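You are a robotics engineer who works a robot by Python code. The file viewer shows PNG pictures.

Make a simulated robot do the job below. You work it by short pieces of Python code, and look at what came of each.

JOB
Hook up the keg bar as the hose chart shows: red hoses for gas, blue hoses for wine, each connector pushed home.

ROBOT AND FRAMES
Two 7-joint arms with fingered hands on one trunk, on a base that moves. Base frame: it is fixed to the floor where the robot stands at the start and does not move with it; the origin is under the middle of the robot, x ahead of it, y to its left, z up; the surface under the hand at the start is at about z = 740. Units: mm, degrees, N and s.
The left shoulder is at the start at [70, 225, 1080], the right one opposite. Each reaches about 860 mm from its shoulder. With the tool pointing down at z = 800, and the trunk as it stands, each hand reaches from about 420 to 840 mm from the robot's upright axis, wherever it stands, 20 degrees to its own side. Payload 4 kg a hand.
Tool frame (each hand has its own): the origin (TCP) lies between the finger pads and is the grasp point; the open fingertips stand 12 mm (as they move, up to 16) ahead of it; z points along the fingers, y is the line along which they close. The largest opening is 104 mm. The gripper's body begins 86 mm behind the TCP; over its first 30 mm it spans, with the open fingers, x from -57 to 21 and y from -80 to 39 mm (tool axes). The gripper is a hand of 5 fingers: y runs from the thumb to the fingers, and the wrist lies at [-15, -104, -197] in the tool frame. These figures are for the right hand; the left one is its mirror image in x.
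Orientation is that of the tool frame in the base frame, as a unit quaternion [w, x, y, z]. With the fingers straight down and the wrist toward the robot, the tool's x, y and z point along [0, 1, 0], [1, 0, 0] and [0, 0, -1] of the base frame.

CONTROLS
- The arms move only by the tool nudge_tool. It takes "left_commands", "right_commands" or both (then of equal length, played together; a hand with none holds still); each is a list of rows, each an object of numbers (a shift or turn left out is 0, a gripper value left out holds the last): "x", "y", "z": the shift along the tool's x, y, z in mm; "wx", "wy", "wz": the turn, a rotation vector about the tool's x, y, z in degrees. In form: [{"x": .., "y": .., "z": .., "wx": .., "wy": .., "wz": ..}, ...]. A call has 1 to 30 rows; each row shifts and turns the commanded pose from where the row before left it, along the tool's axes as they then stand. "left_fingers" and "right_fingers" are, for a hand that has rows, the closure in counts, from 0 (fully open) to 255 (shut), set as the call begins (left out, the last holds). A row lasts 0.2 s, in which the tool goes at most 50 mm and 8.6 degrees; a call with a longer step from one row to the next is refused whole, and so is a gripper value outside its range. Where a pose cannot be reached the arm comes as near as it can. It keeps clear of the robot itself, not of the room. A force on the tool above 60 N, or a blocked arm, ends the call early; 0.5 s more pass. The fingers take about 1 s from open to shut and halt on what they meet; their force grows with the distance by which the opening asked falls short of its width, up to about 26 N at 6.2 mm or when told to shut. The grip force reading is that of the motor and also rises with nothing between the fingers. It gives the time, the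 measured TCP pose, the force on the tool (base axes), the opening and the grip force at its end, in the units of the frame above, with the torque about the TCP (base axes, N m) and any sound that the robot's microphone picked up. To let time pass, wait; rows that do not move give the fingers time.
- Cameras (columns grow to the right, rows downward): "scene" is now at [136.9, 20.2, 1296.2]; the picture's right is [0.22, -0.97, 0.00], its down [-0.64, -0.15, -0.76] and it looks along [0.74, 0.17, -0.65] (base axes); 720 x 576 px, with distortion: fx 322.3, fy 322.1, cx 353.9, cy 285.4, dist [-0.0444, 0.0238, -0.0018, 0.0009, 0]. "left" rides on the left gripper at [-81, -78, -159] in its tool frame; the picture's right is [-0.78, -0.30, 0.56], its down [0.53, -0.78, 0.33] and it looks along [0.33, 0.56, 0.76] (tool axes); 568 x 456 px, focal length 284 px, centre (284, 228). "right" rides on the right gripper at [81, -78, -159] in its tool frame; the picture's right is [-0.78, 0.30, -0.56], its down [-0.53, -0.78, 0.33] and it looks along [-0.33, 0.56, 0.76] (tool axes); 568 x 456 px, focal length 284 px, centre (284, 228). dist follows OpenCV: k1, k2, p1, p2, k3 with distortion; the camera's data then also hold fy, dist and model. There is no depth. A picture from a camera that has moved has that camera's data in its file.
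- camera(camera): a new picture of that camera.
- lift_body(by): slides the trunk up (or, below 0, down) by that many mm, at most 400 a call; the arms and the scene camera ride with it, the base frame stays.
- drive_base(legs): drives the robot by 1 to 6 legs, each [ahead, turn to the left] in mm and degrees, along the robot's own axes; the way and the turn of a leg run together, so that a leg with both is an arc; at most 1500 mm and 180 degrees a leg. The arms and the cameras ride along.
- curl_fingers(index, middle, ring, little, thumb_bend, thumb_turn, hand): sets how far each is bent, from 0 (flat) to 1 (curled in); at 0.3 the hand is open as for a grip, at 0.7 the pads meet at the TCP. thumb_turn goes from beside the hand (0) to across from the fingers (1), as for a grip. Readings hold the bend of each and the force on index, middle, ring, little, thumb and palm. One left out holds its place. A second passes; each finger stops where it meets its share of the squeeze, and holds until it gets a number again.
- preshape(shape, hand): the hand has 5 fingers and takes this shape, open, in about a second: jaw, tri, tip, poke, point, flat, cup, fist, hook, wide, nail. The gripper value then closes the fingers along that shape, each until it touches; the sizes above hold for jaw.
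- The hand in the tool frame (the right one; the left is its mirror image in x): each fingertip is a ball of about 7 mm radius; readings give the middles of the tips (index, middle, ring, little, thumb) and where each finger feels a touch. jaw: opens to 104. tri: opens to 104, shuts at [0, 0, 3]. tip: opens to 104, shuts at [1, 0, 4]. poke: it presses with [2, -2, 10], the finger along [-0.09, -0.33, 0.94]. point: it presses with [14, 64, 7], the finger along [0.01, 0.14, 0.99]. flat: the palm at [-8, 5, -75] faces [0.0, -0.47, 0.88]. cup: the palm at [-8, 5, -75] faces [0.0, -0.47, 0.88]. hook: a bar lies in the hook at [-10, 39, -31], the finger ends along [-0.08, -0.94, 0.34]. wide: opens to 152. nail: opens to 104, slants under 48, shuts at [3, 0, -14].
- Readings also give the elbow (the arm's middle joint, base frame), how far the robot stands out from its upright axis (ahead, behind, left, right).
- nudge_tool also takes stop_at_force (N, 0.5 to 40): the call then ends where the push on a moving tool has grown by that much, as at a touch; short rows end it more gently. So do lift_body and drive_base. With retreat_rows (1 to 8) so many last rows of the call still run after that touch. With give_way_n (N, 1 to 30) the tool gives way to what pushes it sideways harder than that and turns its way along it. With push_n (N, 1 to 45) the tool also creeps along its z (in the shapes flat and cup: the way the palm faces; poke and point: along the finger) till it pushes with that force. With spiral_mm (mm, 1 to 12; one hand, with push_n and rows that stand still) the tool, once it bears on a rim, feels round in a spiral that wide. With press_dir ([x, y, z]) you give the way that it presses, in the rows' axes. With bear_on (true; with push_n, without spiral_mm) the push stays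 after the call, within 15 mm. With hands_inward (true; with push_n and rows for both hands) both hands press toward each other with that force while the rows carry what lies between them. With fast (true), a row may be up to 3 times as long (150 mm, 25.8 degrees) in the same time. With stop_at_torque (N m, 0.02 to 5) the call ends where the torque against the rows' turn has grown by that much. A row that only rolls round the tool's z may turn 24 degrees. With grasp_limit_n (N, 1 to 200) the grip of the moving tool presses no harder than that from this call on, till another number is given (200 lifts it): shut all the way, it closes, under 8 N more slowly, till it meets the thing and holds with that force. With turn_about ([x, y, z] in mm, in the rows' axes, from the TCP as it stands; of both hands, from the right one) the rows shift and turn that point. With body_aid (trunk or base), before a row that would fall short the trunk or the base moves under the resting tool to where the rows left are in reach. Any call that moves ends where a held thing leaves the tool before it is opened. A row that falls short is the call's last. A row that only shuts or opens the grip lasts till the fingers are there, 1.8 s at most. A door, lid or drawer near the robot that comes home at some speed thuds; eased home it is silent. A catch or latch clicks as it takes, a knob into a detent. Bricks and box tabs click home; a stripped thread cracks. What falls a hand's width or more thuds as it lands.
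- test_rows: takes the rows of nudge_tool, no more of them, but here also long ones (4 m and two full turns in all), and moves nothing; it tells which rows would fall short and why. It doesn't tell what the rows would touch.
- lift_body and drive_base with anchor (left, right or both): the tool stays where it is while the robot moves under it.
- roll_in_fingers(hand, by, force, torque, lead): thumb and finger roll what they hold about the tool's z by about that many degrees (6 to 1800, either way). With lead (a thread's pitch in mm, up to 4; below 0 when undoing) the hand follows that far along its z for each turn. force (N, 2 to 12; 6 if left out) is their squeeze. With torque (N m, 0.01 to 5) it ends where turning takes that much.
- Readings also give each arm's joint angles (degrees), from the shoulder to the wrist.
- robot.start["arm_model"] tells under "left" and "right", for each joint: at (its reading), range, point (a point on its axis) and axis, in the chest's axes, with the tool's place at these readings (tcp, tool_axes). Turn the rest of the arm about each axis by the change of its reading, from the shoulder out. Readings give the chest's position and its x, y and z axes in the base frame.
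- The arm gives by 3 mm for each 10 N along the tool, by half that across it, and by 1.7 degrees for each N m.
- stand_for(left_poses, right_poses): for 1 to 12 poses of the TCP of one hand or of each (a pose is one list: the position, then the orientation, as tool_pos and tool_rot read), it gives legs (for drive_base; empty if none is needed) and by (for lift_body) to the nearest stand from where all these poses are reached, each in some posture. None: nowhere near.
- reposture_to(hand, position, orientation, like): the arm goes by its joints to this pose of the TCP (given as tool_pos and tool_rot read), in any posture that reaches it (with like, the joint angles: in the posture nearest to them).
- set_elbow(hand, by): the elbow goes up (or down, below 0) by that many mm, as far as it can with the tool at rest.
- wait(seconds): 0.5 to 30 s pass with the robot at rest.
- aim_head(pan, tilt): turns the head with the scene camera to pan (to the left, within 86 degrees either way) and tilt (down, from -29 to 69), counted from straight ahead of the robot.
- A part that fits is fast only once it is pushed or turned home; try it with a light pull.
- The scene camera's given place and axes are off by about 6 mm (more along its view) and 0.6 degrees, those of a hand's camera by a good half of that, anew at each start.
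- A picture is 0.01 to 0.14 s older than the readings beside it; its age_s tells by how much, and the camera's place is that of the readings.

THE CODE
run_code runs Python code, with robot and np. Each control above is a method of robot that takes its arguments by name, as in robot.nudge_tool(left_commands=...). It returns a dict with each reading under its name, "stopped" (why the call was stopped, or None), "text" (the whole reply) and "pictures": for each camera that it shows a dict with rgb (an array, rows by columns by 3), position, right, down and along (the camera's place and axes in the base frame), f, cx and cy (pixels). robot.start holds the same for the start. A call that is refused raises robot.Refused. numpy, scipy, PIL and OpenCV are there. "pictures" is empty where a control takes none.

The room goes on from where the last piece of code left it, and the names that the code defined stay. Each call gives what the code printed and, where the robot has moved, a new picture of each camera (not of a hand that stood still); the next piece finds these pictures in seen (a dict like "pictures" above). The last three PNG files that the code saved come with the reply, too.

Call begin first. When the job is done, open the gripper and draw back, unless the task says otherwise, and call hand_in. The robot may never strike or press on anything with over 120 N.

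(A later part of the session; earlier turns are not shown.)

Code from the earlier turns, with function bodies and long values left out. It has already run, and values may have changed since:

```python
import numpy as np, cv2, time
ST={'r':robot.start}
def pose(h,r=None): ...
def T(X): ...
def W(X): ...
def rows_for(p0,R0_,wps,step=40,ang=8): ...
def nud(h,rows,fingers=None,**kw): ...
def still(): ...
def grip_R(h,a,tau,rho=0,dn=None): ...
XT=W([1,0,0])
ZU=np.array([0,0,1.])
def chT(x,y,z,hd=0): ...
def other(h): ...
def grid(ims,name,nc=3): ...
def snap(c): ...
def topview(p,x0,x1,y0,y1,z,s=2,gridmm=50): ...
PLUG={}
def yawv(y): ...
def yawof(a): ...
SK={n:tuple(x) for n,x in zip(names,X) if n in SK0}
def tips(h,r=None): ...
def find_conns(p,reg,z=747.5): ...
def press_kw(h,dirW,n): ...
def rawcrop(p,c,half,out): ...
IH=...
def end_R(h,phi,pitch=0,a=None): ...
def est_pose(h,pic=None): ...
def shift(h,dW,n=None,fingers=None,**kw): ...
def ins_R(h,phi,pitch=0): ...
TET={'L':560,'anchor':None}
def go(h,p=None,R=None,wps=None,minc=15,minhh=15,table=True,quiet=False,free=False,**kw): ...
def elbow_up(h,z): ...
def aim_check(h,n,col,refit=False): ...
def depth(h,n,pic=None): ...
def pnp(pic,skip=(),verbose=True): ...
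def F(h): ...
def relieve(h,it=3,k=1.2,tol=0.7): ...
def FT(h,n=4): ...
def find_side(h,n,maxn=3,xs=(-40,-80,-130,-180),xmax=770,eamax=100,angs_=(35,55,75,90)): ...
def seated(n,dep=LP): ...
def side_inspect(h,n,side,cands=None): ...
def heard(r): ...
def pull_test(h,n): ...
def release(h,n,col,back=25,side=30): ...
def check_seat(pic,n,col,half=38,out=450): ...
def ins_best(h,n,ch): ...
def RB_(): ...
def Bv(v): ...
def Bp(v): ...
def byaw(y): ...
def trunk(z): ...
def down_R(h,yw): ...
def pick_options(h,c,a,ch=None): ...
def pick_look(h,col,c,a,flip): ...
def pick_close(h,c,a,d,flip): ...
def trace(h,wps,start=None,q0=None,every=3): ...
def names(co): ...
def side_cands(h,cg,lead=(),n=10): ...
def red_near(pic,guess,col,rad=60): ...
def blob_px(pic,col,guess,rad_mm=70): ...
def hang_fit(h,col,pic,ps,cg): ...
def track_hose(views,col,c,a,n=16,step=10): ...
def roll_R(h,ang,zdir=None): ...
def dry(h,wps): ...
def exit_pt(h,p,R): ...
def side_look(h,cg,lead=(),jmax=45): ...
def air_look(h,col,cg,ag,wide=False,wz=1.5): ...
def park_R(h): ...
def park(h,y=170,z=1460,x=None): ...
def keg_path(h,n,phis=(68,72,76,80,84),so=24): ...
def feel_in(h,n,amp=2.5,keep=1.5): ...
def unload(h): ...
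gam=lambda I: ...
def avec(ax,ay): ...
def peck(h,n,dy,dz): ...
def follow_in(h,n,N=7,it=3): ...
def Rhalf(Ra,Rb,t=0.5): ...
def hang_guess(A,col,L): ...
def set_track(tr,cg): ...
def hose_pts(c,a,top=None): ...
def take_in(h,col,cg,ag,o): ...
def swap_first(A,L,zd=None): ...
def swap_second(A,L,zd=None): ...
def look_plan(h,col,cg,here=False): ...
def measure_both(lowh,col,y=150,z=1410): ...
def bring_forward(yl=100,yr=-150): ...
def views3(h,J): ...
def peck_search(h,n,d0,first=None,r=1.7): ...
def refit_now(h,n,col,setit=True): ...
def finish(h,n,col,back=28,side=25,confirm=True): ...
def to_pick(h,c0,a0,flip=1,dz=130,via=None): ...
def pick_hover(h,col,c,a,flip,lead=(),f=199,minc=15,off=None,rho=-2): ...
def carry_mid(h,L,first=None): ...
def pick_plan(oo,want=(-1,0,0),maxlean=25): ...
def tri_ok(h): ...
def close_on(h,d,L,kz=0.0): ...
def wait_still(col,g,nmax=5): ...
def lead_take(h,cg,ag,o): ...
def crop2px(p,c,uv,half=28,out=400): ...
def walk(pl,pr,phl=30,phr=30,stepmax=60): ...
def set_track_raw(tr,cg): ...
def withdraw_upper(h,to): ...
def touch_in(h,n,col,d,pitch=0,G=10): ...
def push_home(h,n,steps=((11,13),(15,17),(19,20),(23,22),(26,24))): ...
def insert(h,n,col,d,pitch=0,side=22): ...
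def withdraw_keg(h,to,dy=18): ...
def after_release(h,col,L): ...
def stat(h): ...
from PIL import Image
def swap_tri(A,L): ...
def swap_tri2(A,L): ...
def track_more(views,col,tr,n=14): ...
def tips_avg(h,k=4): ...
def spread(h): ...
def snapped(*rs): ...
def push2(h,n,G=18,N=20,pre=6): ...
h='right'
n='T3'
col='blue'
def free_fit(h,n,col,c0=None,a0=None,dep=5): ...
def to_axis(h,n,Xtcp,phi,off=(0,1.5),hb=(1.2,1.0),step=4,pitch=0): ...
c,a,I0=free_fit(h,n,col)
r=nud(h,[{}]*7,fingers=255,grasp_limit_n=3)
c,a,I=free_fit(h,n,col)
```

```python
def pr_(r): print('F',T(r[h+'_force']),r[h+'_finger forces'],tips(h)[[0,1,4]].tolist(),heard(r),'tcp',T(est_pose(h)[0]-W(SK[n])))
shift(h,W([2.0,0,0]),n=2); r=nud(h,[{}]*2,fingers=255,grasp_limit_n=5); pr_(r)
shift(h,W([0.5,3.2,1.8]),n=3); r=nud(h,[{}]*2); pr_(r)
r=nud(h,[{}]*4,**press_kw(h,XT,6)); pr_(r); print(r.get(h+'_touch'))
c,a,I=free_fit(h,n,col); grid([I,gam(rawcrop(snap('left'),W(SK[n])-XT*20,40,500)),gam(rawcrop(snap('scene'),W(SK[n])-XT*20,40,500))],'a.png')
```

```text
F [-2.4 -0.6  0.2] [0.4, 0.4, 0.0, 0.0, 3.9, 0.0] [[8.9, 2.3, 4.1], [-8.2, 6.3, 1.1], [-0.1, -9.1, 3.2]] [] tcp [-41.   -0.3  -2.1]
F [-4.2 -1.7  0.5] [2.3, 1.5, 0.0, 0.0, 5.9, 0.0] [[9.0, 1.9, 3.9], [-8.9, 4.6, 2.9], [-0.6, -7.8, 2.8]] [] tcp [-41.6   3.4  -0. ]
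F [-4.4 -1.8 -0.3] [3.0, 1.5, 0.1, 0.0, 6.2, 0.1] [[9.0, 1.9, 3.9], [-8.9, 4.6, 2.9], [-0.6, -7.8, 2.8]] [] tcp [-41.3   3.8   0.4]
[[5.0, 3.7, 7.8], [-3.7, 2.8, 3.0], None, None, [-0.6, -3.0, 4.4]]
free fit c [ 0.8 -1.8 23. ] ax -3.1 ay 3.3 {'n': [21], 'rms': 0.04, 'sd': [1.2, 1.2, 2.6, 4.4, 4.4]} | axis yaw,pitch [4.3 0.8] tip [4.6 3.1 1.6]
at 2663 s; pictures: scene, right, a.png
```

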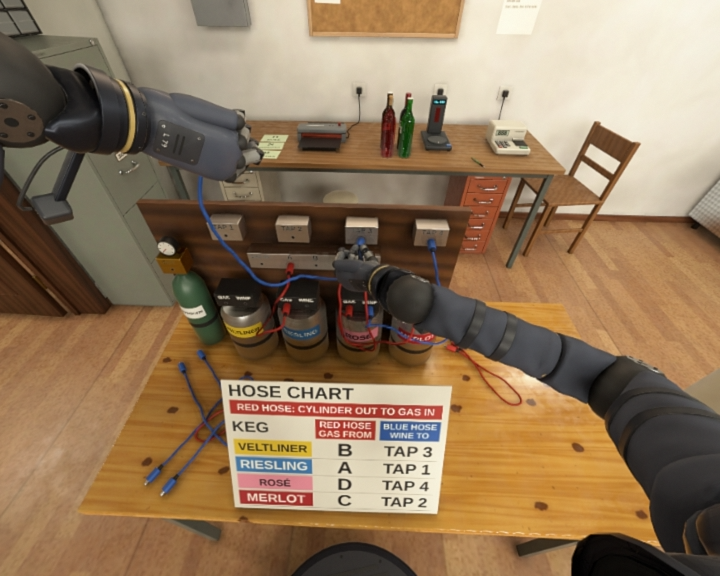

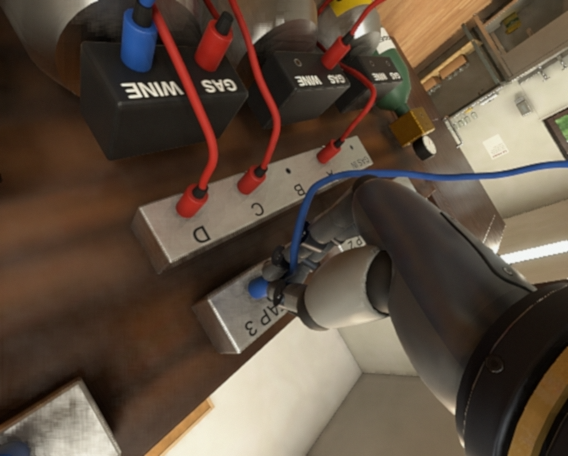

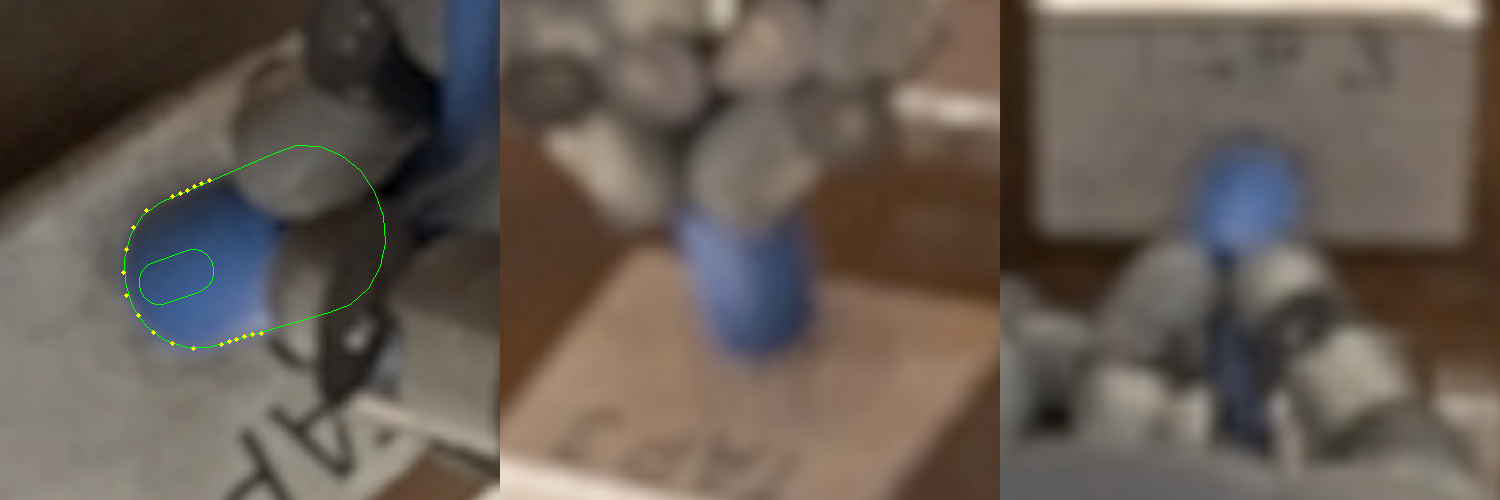

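```python
def push_back(h,n,Nmax=30,step=3.0):
    for i in range(12):
        r=shift(h,XT*step,n=1); r2=nud(h,[{}]*2); pr_(r2); f=T(r2[h+'_force'])
        if snapped(r,r2): return True
        if -f[0]>Nmax or spread(h)>22 or np.hypot(f[1],f[2])>6: return False
        if np.hypot(f[1],f[2])>1.0:
            r=shift(h,W([0,*np.clip(f[1:]*0.6,-1.5,1.5)]),n=1); r2=nud(h,[{}])
            if snapped(r,r2): pr_(r2); return True
    return False
nud(h,[{}]*2,fingers=255,grasp_limit_n=4); relieve(h,2,tol=0.6)
ok=push_back(h,n,28); print(ok)
f=F(h); shift(h,XT*(f[0]+4)/1.9,n=3); pr_(nud(h,[{}]*2))
c,a,I=free_fit(h,n,col,dep=9 if ok else 5); grid([I,gam(rawcrop(snap('left'),W(SK[n])-XT*20,40,500)),gam(rawcrop(snap('scene'),W(SK[n])-XT*20,40,500))],'a.png')
```

```text
F [-9.6  0.3  0. ] [3.7, 4.2, 0.0, 0.1, 5.6, 0.0] [[9.0, 1.9, 3.9], [-8.9, 4.6, 2.9], [-1.1, -9.8, 3.2]] [] tcp [-40.8   2.6   1. ]
F [-12.9  -0.3   0.8] [4.1, 5.8, 0.0, 0.0, 6.6, 0.1] [[9.0, 1.9, 3.9], [-9.3, 4.4, 3.0], [-1.1, -9.8, 3.2]] [] tcp [-39.5   2.9   1.3]
F [-17.1  -0.8   0.2] [5.4, 6.7, 0.0, 0.0, 8.0, 0.0] [[7.6, 2.0, 4.0], [-9.1, 3.5, 1.5], [-1.1, -9.8, 3.2]] [] tcp [-39.    4.1   0.3]
F [-20.2  -0.1   0.1] [6.6, 7.7, 0.0, 0.0, 9.4, 0.0] [[8.2, 0.4, 3.9], [-9.1, 3.5, 1.5], [-1.1, -9.8, 3.2]] [] tcp [-38.1   5.3   0.9]
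F [-24.3  -1.2  -0.6] [8.7, 9.0, 0.1, 0.0, 10.9, 0.0] [[8.2, 0.4, 3.9], [-9.1, 3.5, 1.5], [-1.1, -9.8, 3.2]] [] tcp [-38.2   5.7   1.7]
>> heard: snap
F [-22.1  -2.   -0.6] [8.6, 9.1, 0.1, 0.1, 11.1, 0.0] [[8.2, 0.4, 3.9], [-8.5, 2.9, 2.5], [-0.6, -9.6, 3.6]] ['heard: snap'] tcp [-35.7   3.2  -0.4]
True
F [-10.1  -0.9   0.1] [4.8, 6.4, 0.0, 0.0, 6.8, 0.1] [[8.2, 0.4, 3.9], [-9.7, 4.4, 2.2], [-0.6, -9.6, 3.6]] [] tcp [-35.4   2.2  -0.8]
free fit c [-0.5 -2.  22. ] ax 4.1 ay -1.8 {'n': [14], 'rms': 0.02, 'sd': [1.4, 1.3, 2.7, 5.8, 6.5]} | axis yaw,pitch [-3.5 -2.6] tip [ 9.5 -0.1 -0. ]
at 2676 s; pictures: scene, right, a.png
```

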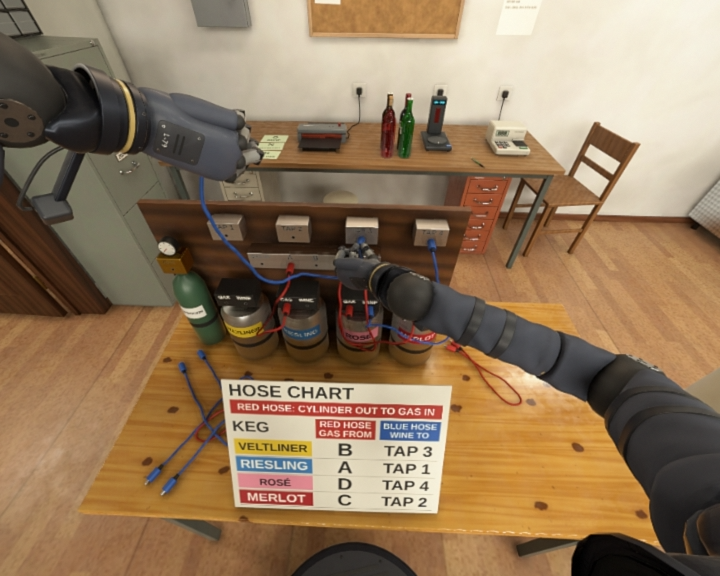

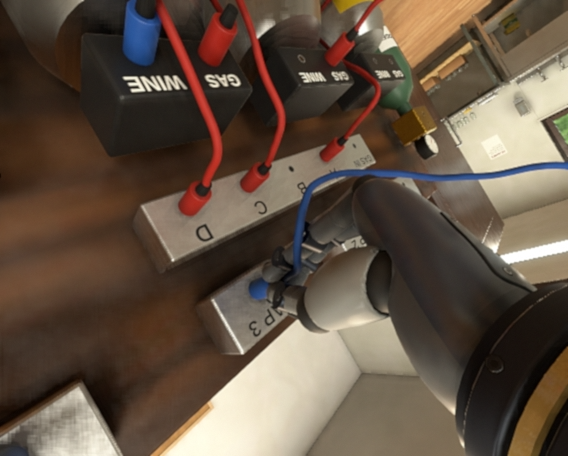

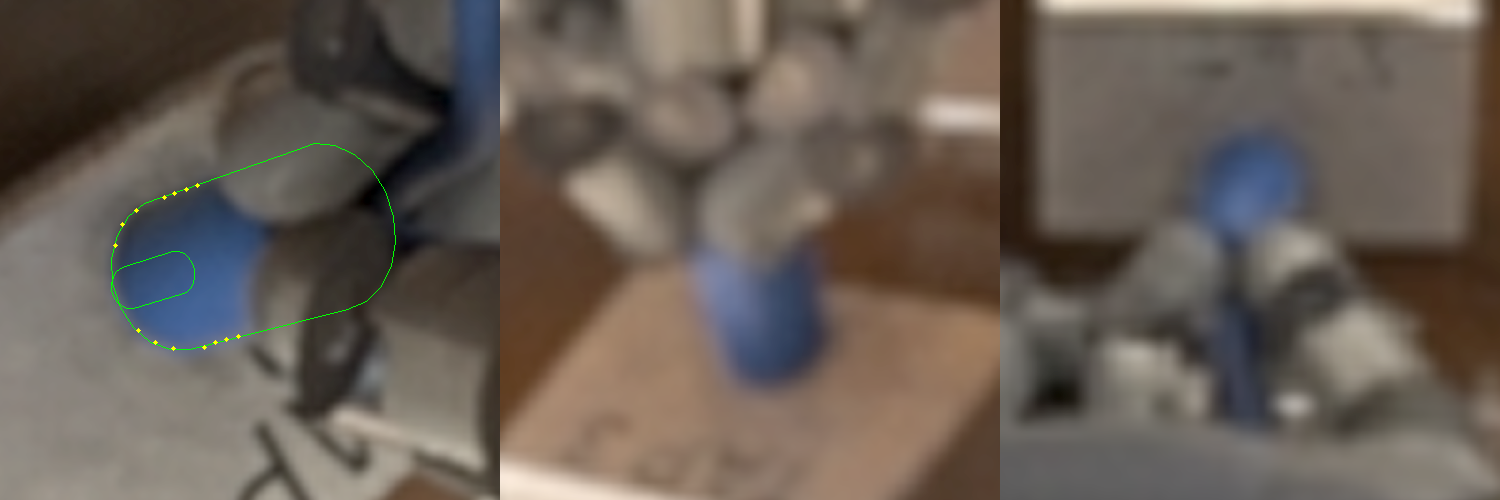

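```python
def finish_back(h,n,col,back=15,side=20):
    unload(h); relieve(h,2); nud(h,[{}]*2,fingers=255,grasp_limit_n=6); b=0
    for i in range(4):
        f=F(h)
        if f[0]>2.2: break
        s=np.clip((3.2-f[0])/1.6,1,3); r=shift(h,-XT*s); b+=s
    f=F(h); print('pull',f,'after %.1f'%b); ok=f[0]>1.8; shift(h,XT*max(f[0],0)/1.6)
    r=release(h,n,col,back=back,side=side); print('holds',ok,r['stopped'],heard(r))
    if TET['anchor'] or not TET['L']: TET['anchor']=None; TET['L']=0
    else: TET['anchor']=n
    still(); grid([check_seat(snap(h),n,col,out=560),gam(rawcrop(snap(other(h)),W(SK[n])-XT*25,60,560))],'a.png')
finish_back(h,n,col); print(TET,PLUG)
```

```text
pull [ 4.5 -0.5  0.9] after 3.4
right T [ 745.3   27.6 1137.3] F [ 1.   0.2 -0.8] gap 32.4 ff [0.1, 0.0, 0.0, 0.0, 0.0, 0.1] q [45, 36, -58, 113, 4, -53, -61] elbT [ 451.8 -339.5 1142.4]
holds True None []
pnp ['IN', 'B', 'Riw'] shift T [-0.8 -0.6 -1.7] rot [0.06, 0.02, 0.01] res 0.05
T3 gap to face -0.1 {'n': [37], 'rms': 0.1, 'sd': [0.5, 0.3, 0.0, 0.8, 0.3]}
{'L': 560, 'anchor': 'T3'} {'T4': 'blue', 'Row': 'blue', 'D': 'red', 'Rog': 'red', 'Meg': 'red', 'C': 'red', 'A': 'red', 'Rig': 'red', 'T3': 'blue'}
at 2694 s; pictures: scene, right, a.png
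```

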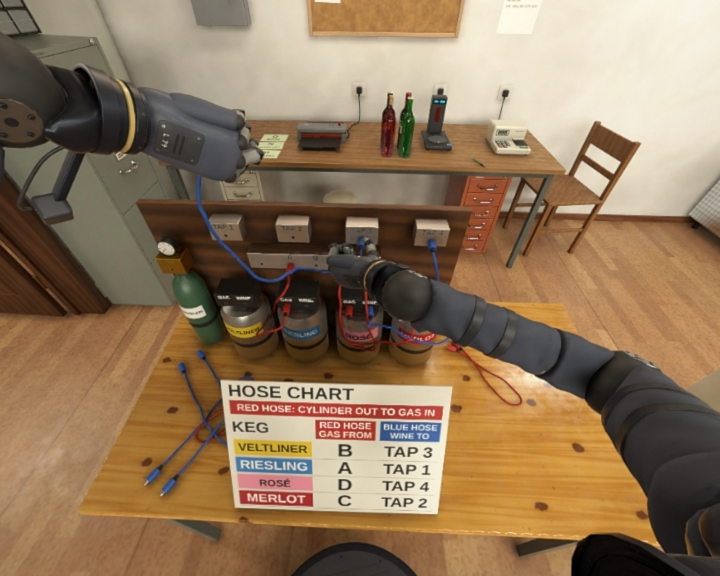

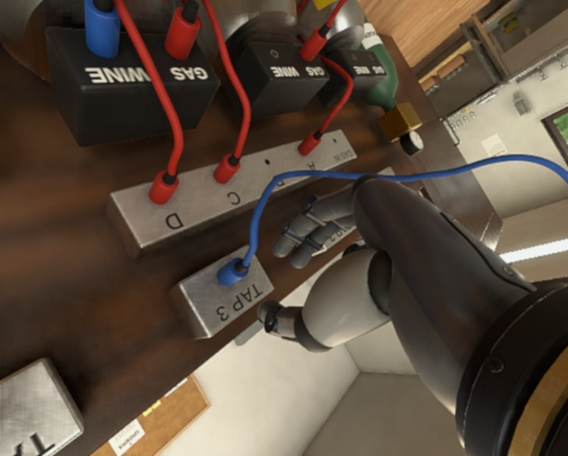

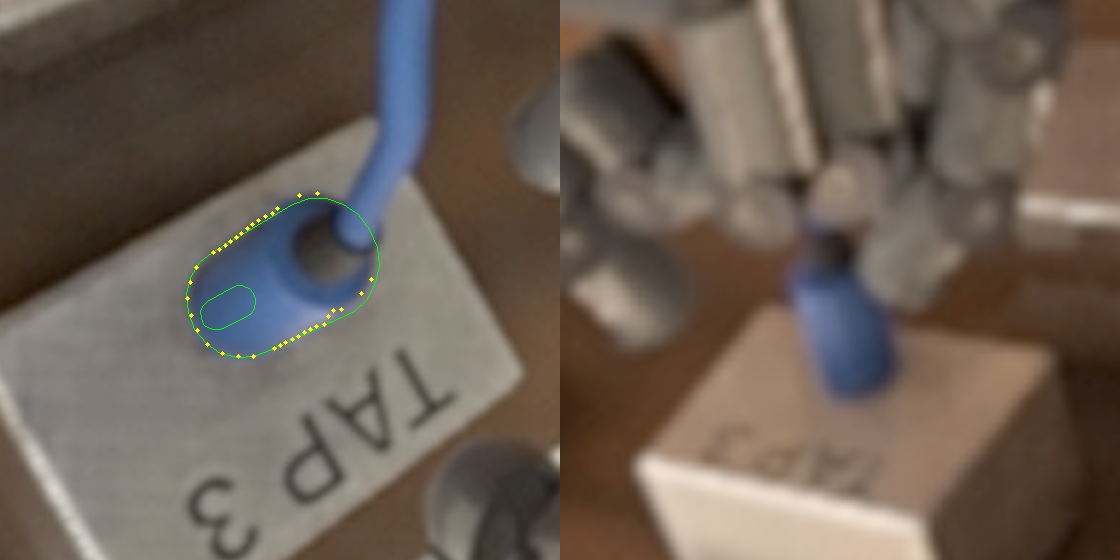

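```python
go('left',W([650,260,1180]),ins_R('left',30),step=15,ang=7,quiet=True)
withdraw_upper('right',[660,-60,1260])
h='left'; n='Vew'
wps=keg_path(h,n); dry(h,wps); go(h,wps=wps[:1],step=15); elbow_up(h,1130); print(tips(h)[[0,1,4]])
```

```text
keg path phi 68 clear 23
left [666, 293, 1092] hand 79 chart#9 arm 176 self 181 hh 221 jump 4 m 27 fail None q [52, 48, -62, 113, 39, -60, -110]
left [678, 293, 1012] hand 49 chart#6 arm 97 self 168 hh 273 jump 3 m 33 fail None q [45, 44, -64, 104, 31, -50, -111]
left [680, 293, 962] hand 23 chart#3 arm 49 self 160 hh 296 jump 2 m 42 fail None q [41, 41, -65, 98, 26, -44, -111]
left T [ 665.   292.7 1092.5] F [-0.5 -0.3 -0.2] gap 6.2 ff [4.3, 4.9, 0.1, 0.0, 7.3, 0.0] q [57, 50, -69, 113, 39, -57, -107] elbT [ 261.9  511.2 1217.1]
[[ -8.8  10.5   3.2]
 [  9.1  12.    3.8]
 [  0.  -10.4   3.5]]
at 2704 s; pictures: scene, right, left
```

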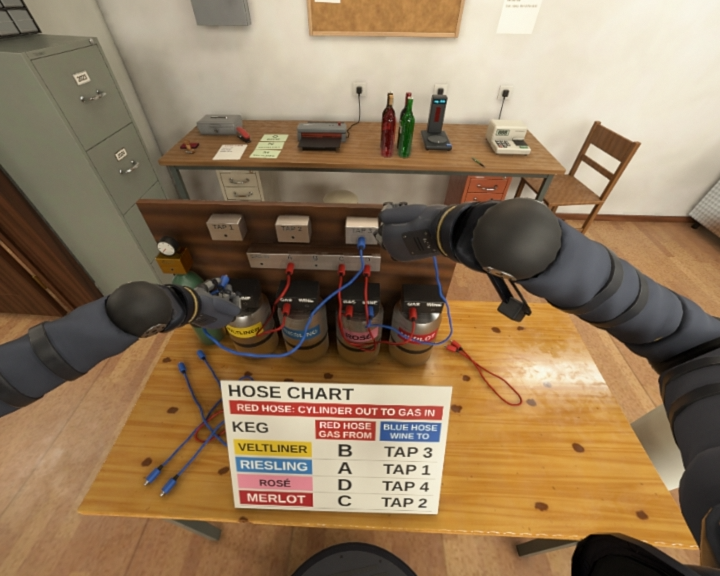

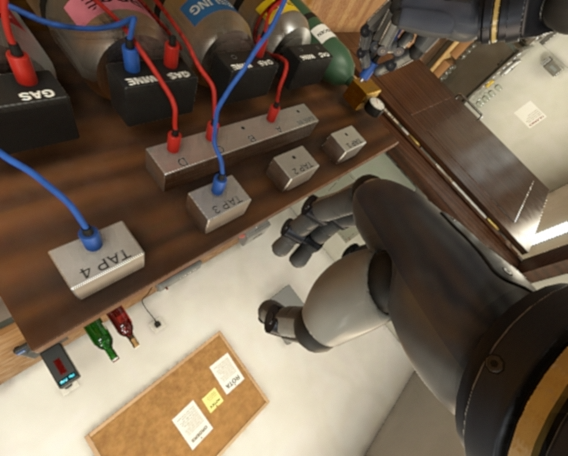

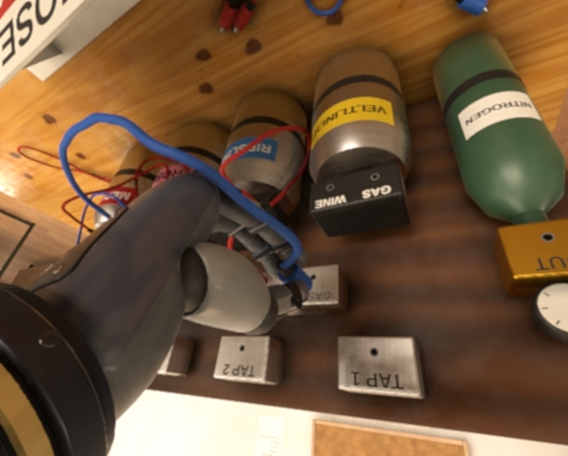

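```python
go(h,wps=wps[1:],minc=10,step=12,stop_at_force=4)
d,J=aim_check(h,n,col); views3(h,J)
```

```text
left T [679.9 292.8 960. ] F [-0.5  0.1 -0.3] gap 5.6 ff [4.8, 4.2, 0.0, 0.1, 7.1, 0.0] q [46, 43, -72, 97, 26, -42, -105] elbT [ 258.5  478.7 1157.5]
own refit dc [-1.3  0.3  0.1] ax 8.5 ay -4.4 (was ax 8.8 ay -4.9) {'n': [13], 'rms': 0.12, 'sd': [0.2, 0.2, 0.4, 0.8, 0.6]}
hole score 0.94 seen offset (right,up) -0.6 -0.9 | tip->hole T [24.3  1.1  0.8] | axis yaw 0.0 pitch up -2.1
at 2711 s; pictures: scene, left, a.png
```

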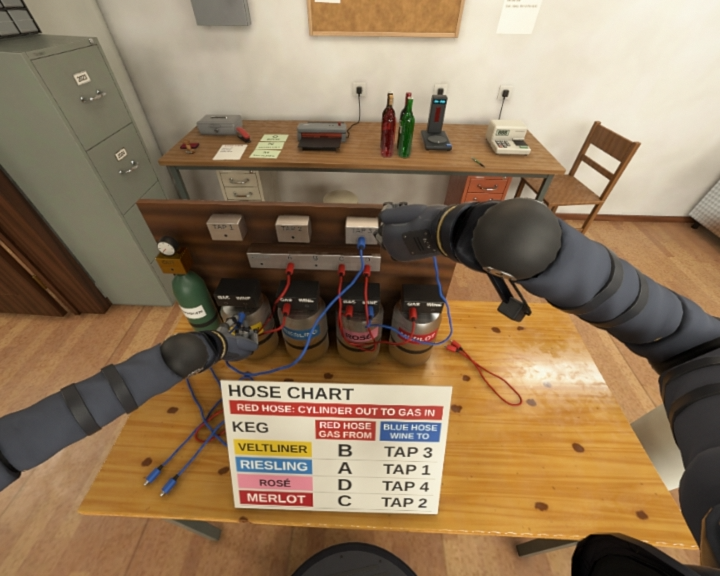

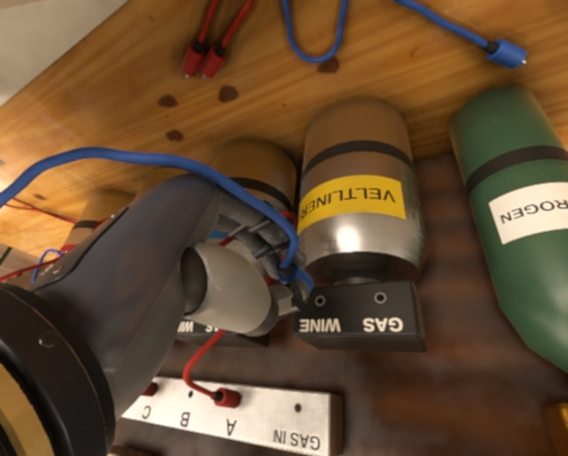

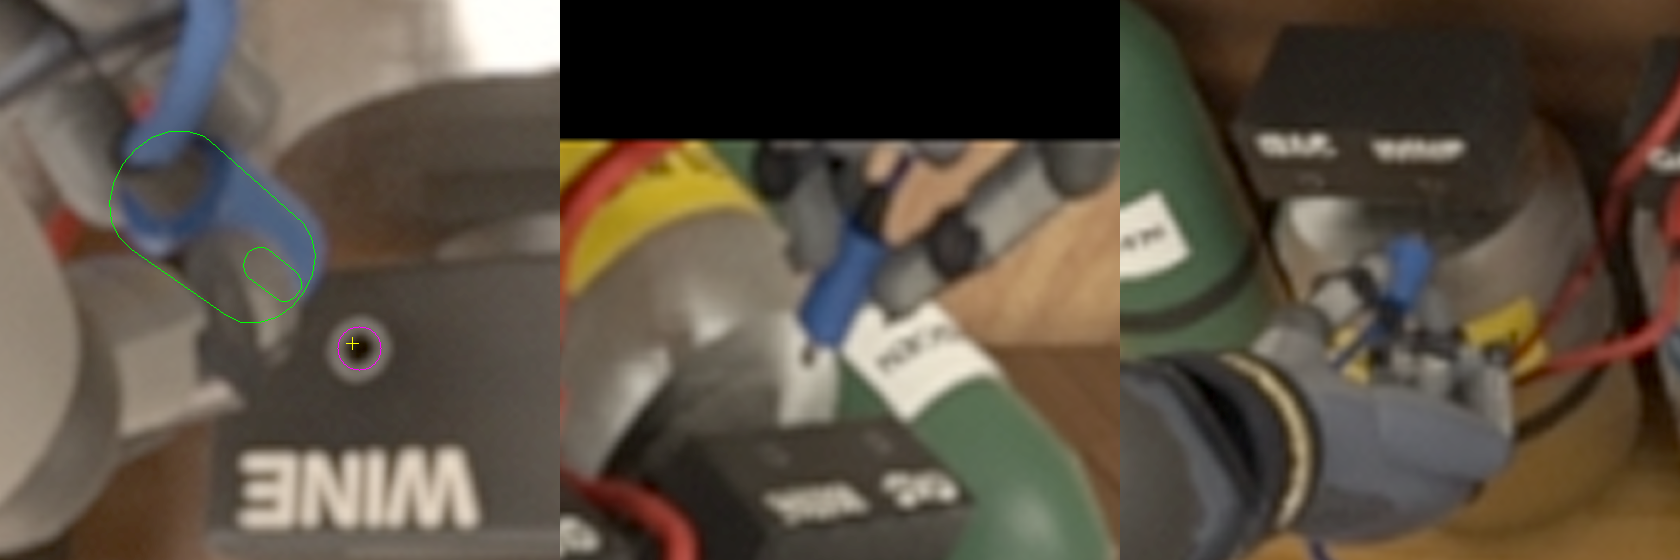

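```python
def insert2(h,n,col,pitch=0,side=22,refit=True,G=16,N=21):
    nud(h,[{}]*4,fingers=255,grasp_limit_n=10); d,_=aim_check(h,n,col,refit=refit)
    dd,J=touch_in(h,n,col,d,pitch,G=10); ok=False
    if dd[0]>1.0 or np.hypot(*T(ST['r'][h+'_force'])[1:])>1.2:
        dd=follow_in(h,n,N=6.5)
        if 1.5<dd[0]<3.3: feel_in(h,n,amp=2.0); relieve(h,2); dd=follow_in(h,n,N=7)
        if dd[0]>=3.2: ok=push2(h,n,G=G,N=N)
    print('snap',ok)
    if ok: nud(h,[{}],fingers=255,grasp_limit_n=12); finish(h,n,col,28,side,confirm=False)
    else:
        p,R=pose(h); grid([J,refit_now(h,n,col,False),gam(rawcrop(snap(other(h)),p+R@IH[h][0]+XT*10,40,560))],'a.png')
    return ok,dd
go('right',W([665,40,1200]),ins_R('right',30),free=True,quiet=True)
ok,dd=insert2(h,n,col,2,side=18)
```

```text
own refit dc [-1.8  0.7  0.1] ax 8.6 ay -4.3 (was ax 8.8 ay -4.9) {'n': [13], 'rms': 0.12, 'sd': [0.2, 0.3, 0.4, 0.9, 0.6]}
hole score 0.95 seen offset (right,up) -0.4 -0.6 | tip->hole T [24.1 -0.3  2.6] | axis yaw -0.0 pitch up -2.8
own refit dc [ 0.1  0.2 -0.1] ax 8.7 ay -4.0 (was ax 8.6 ay -4.3) {'n': [13], 'rms': 0.05, 'sd': [0.2, 0.2, 0.4, 0.7, 0.6]}
hole score 0.56 seen offset (right,up) -0.6 -1.1 | tip->hole T [11.6 -2.1  0.7] | axis yaw 0.1 pitch up -1.8
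STOPPED: stopped in row 8 (left hand): the force on the tool changed by as much as was asked; the commanded pose now li
Vew tip rel hole [4.  0.5 1.8] F [-4.  -0.3 -0.4] gap 6.2 [6.1, 7.2, 0.0, 0.0, 11.2, 0.1]
Vew tip rel hole [4.5 0.9 1.6] F [-5.4 -0.5 -0.1] gap 6.3 [5.9, 6.7, 0.0, 0.1, 11.8, 0.1]
Vew tip rel hole [4.5 1.2 0.9] F [-5.6  0.5  0.6] gap 5.4 [9.3, 11.3, 0.1, 0.0, 17.9, 0.0]
spread 18.0
Vew tip rel hole [6.5 1.7 1.1] F [-11.4   0.5  -0.4] gap 5.5 [9.7, 11.5, 0.0, 0.0, 19.3, 0.0]
  spread 17.6 [[-9.1, 11.2, 4.0], [8.5, 12.3, 4.6], [0.0, -8.6, 2.9]]
>> heard: snap
Vew tip rel hole [10.5  1.9 -0.1] F [-12.3   1.   -0.1] gap 6.7 [10.3, 11.0, 0.0, 0.0, 18.8, 0.1]
  spread 19.0 [[-9.1, 11.2, 4.0], [9.9, 10.6, 3.3], [0.0, -9.5, 1.4]]
snap True
pull [ 3.1 -0.8 -0.3] after 4.0 mm
Vew tip rel hole [8.9 2.6 0.2] F [ 4.2 -0.2 -0.2] gap 5.8 [5.8, 7.0, 0.0, 0.1, 9.0, 0.1]
holds True
left T [684.5 277.1 973. ] F [ 0.7 -0.1  0.8] gap 29.2 ff [0.0, 0.0, 0.1, 0.0, 0.0, 0.0] q [46, 41, -72, 98, 24, -44, -104] elbT [ 265.2  474.6 1156.8]
None
{'chart': 27, 'plugs': 1}
pnp ['IN', 'B', 'Veg'] shift T [1.5 0.7 0.3] rot [-0.12, 0.01, -0.09] res 0.16
Vew gap to face 0.5 {'n': [37], 'rms': 0.08, 'sd': [0.6, 0.1, 0.2, 0.6, 0.7]}
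at 2747 s; pictures: scene, right, left, a.png
```

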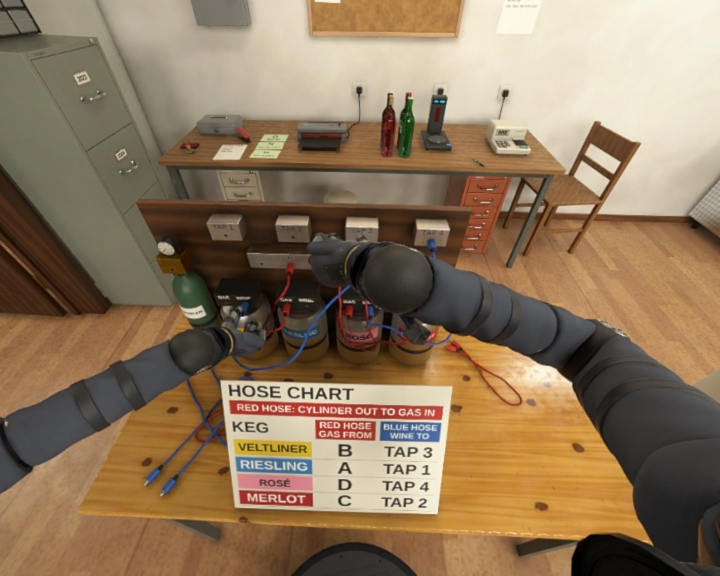

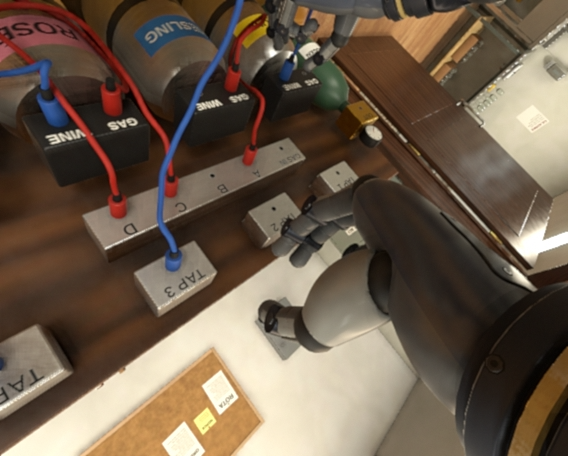

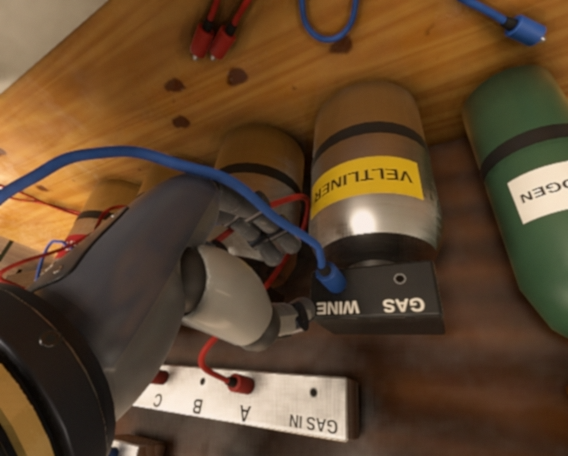

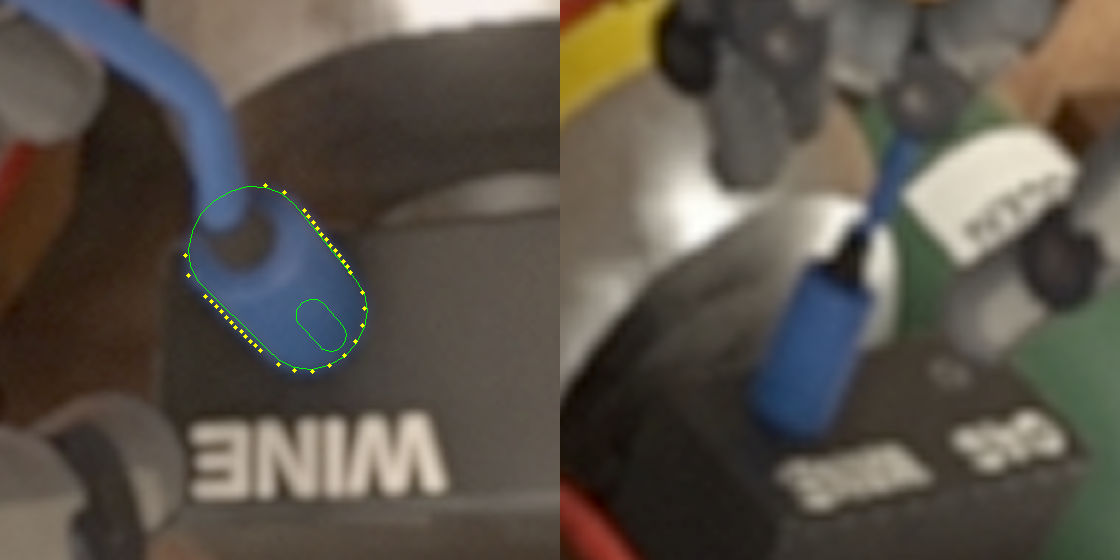

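```python
go('right',W([640,-120,1280]),ins_R('right',30),free=True,quiet=True)
withdraw_keg('left',[650,280,1230])
print(TET,PLUG)
```

```text
withdraw None
{'L': 0, 'anchor': None} {'T4': 'blue', 'Row': 'blue', 'D': 'red', 'Rog': 'red', 'Meg': 'red', 'C': 'red', 'A': 'red', 'Rig': 'red', 'T3': 'blue', 'Vew': 'blue'}
at 2757 s; pictures: scene, right, left
```

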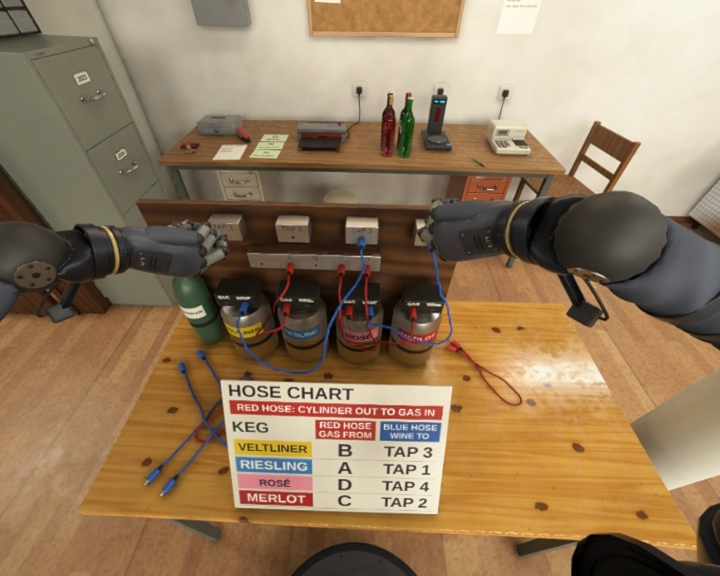

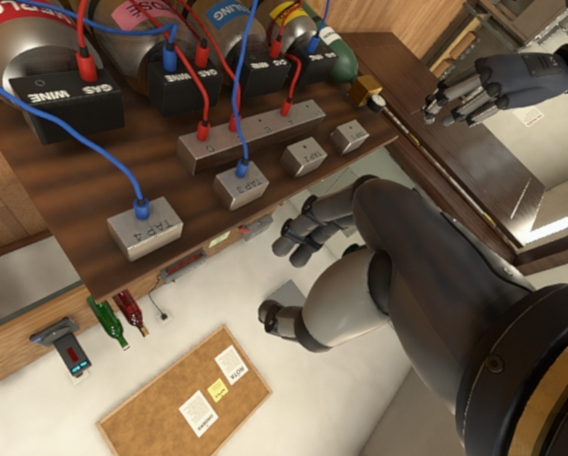

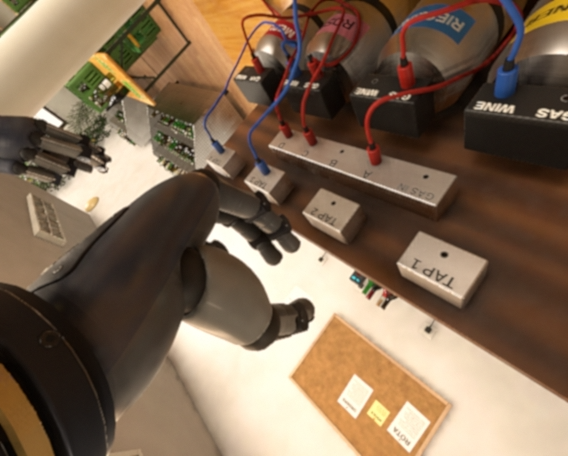

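```python
h='left'; col='blue'
pic=to_pick(h,W([500,450,748]),yawv(-150),flip=1,dz=260)
ps=snap('scene')
save_=topview(pic,350,800,150,560,745,2); Image.fromarray(save_).save('a.png')
for c_ in find_conns(pic,(350,800,150,560)): print(c_[0],T(c_[1]),yawof(c_[2]))
```

```text
left [500, 450, 1078] hand 143 cyl#22 arm 294 self 208 hh 620 jump 7 m 32 fail None q [59, 72, -44, 94, 113, -83, -52]
left [500, 450, 1008] hand 143 chart#21 arm 284 self 220 hh 714 jump 5 m 36 fail None q [49, 72, -43, 94, 111, -75, -58]
left T [ 501.9  450.3 1008.9] F [-0.2 -0.8  0. ] gap 23.9 ff [0.1, 0.1, 0.1, 0.0, 0.0, 0.0] q [60, 74, -58, 94, 116, -72, -60] elbT [ 150.2  561.  1182.8]
blue [409.5 457.7 747.5] 151.9953590875193
blue [391.6 413.4 747.5] 150.8170726011172
at 2771 s; pictures: scene, right, left, a.png
```

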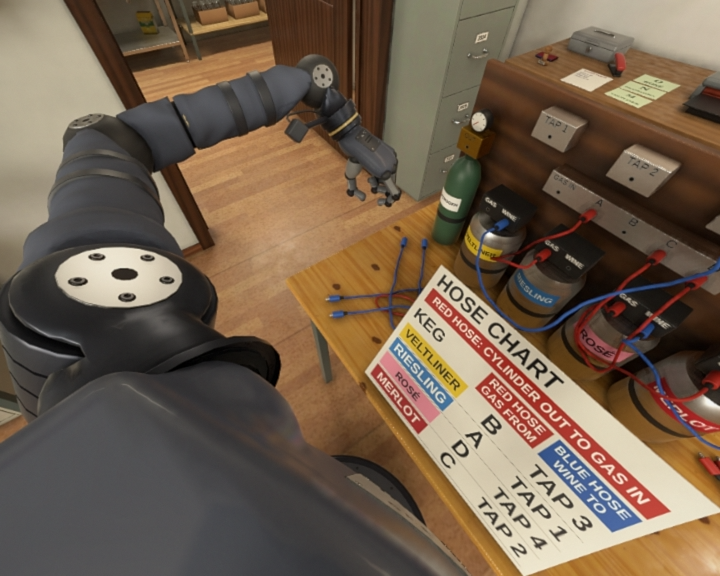

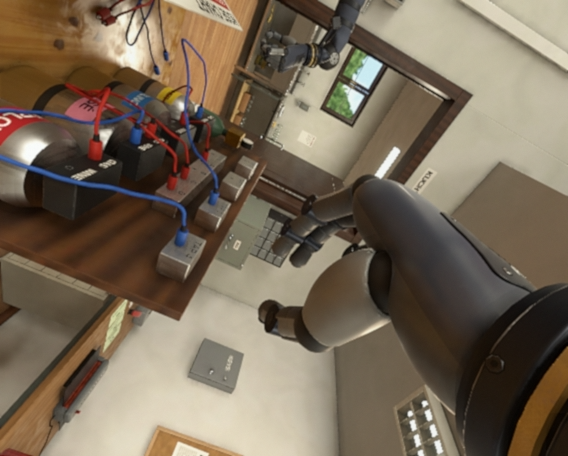

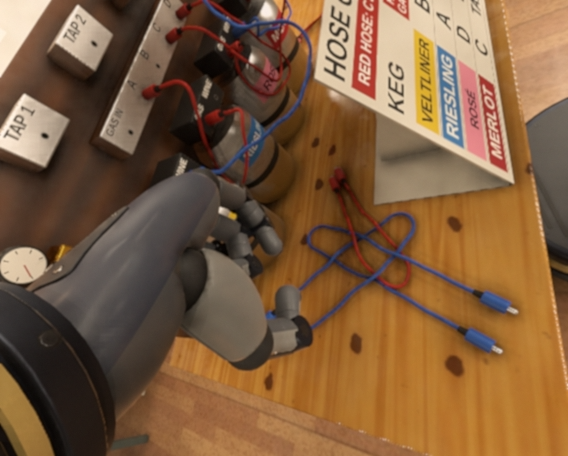

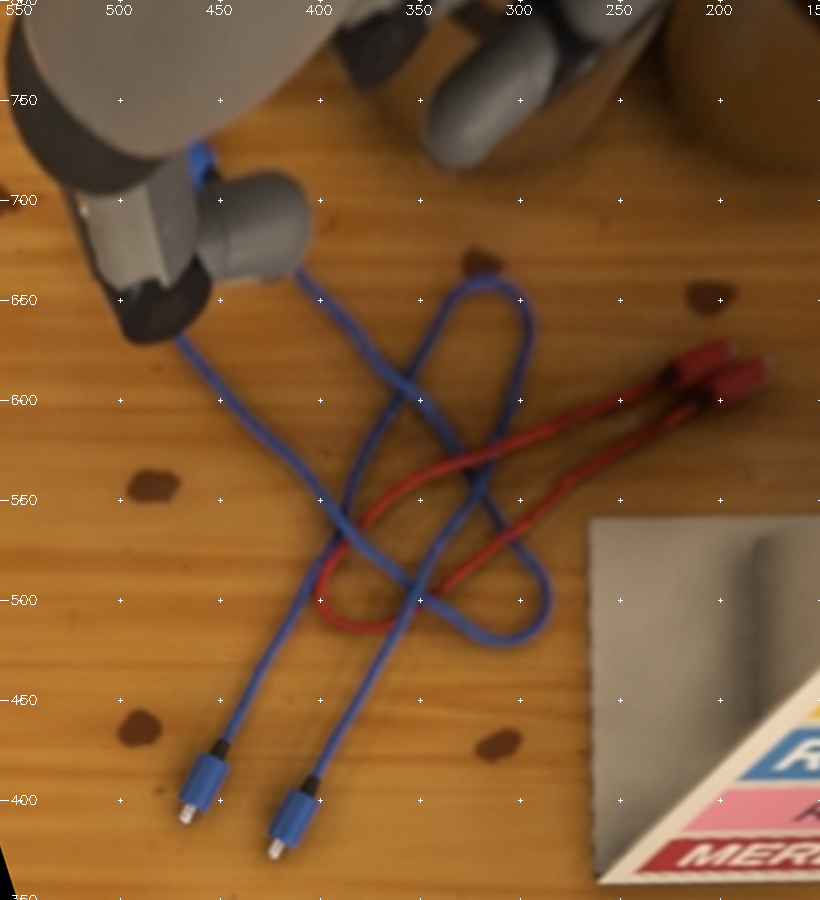

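```python
c=W([391.6,413.4,747.8]); a=yawv(151)
pick_options(h,c,a)
for z in (1180,1230,1280):
    print(z); pick_options(h,c,a,ch=chT(96,0,z,12))
R=grip_R(h,a,0,-2); dry(h,[(c+ZU*200,R),(c+ZU*110,R),(c+ZU*35,R)])
```

```text
flip 1 hand 95 chart | neg m 25 arm 138 self 180 [26, 52, -47, 77, 93, -90, -122] | pos m 25 arm 138 self 180 [26, 52, -47, 77, -87, 90, 58]
flip -1 hand 11 chart | neg m 28 arm 92 self 40 [-20, 7, 4, 116, -22, -70, 52] | pos m 6 arm 92 self 40 [-20, 7, 4, 116, 158, 70, -128]
1180
flip 1 hand 95 chart | neg m 28 arm 138 self 198 [36, 60, -58, 84, 103, -87, -118] | pos m 28 arm 138 self 198 [36, 60, -58, 84, -77, 87, 62]
flip -1 hand 11 chart | neg m 20 arm 92 self 41 [-19, 7, 5, 124, -20, -79, 48] | pos m 4 arm 92 self 41 [-19, 7, 5, 124, 160, 79, -132]
1230
flip 1 hand 95 chart | neg m 25 arm 138 self 180 [26, 51, -47, 76, 93, -90, -122] | pos m 25 arm 138 self 180 [26, 51, -47, 76, -87, 90, 58]
flip -1 hand 11 chart | neg m 28 arm 92 self 41 [-20, 7, 4, 115, -22, -71, 53] | pos m 6 arm 92 self 41 [-20, 7, 4, 115, 158, 71, -127]
1280
flip 1 hand 95 chart | neg m 26 arm 138 self 163 [25, 45, -45, 65, 88, -89, -128] | pos m 26 arm 138 self 163 [25, 45, -45, 65, -92, 89, 52]
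flip -1 hand 11 chart | neg m 30 arm 92 self 40 [-19, 7, 2, 106, -25, -63, 57] | pos m 8 arm 92 self 40 [-19, 7, 2, 106, 155, 63, -123]
left [392, 413, 948] hand 131 chart#16 arm 231 self 217 hh 702 jump 6 m 15 fail None q [44, 70, -49, 101, 113, -100, -103]
left [392, 413, 858] hand 110 chart#16 arm 200 self 209 hh 708 jump 3 m 17 fail None q [36, 65, -51, 94, 106, -93, -110]
left [392, 413, 783] hand 48 table#22 arm 188 self 198 hh 740 jump 3 m 24 fail None q [33, 60, -56, 85, 102, -87, -117]
at 2771 s; pictures: none, as the robot has not moved
```

```python
c,a,d,J=pick_hover(h,col,c,a,1,lead=[(c+ZU*200,R)]); grid([J],'a.png')
```

```text
hand 96 chart#7 arm 174 self 195 hh 702 jump 6 m 15 fail None q [33, 58, -57, 82, 101, -86, -119]
conn [390.5 413.5 747.8] yaw 150.7 {'n': [27], 'rms': 0.07, 'sd': [0.1, 0.1, 0.1, 0.5, 0.2]} offset along 2.4 side -2.5 z -16.1 gap 23.9
at 2776 s; pictures: scene, left, a.png
```

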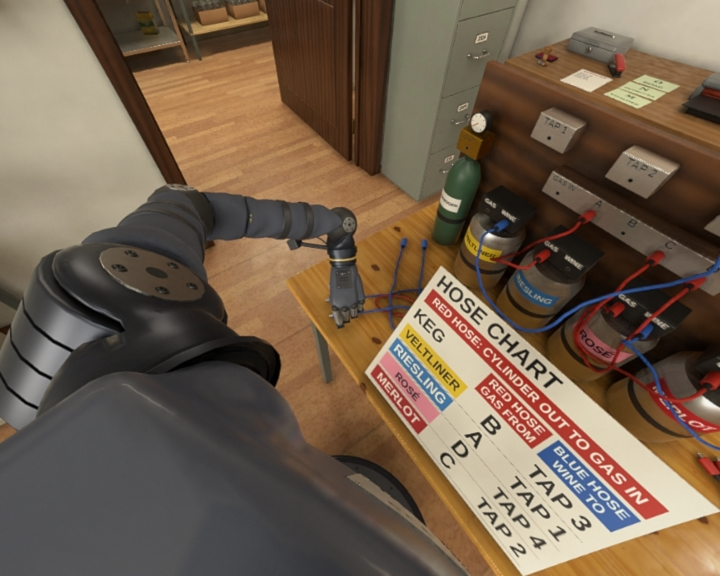

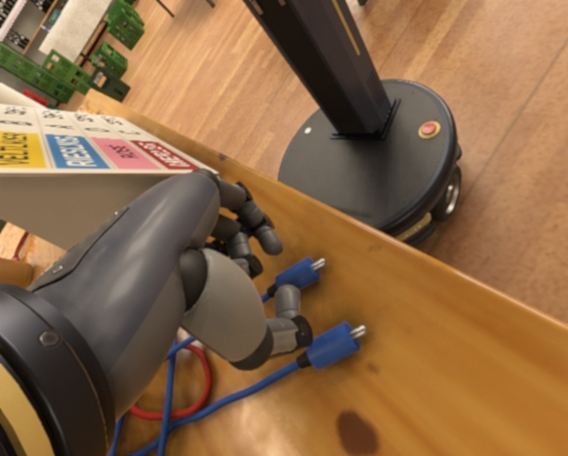

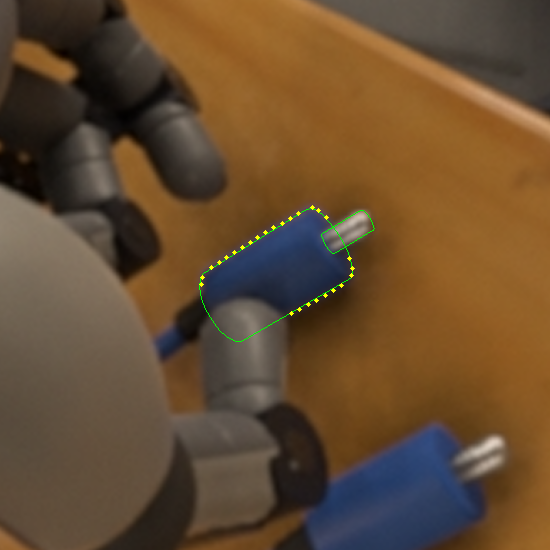

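```python
grid(pick_close(h,c,a,d,1),'a.png')
```

```text
STOPPED: stopped in row 2 (left hand): the force on the tool changed by as much as was asked; the commanded pose now li
touch ball z 758.1 [-1.1 -0.5  1.4]
left T [392.1 415.1 742.9] F [-0.2  0.2  3.4] gap 9.3 ff [5.3, 0.0, 0.0, 0.1, 6.1, 0.0] q [39, 57, -69, 78, 104, -81, -123] elbT [ 189.9  523.3 1084.6]
[[-2.6, 11.4, -13.0], [-3.1, -14.5, -14.6]]
STOPPED: stopped in row 4 (left hand): the held thing left the tool; the commanded pose is now the measured one
left T [392.2 413.4 752. ] F [ 0.1 -0.4  0.6] gap 0.0 ff [0.1, 0.0, 0.0, 0.1, 0.1, 0.0] q [40, 58, -68, 79, 105, -82, -122] elbT [ 187.5  525.1 1090.3]
[[-3.4, 3.1, -14.4], [-1.6, -6.8, -14.9]]
at 2785 s; pictures: scene, left, a.png
```

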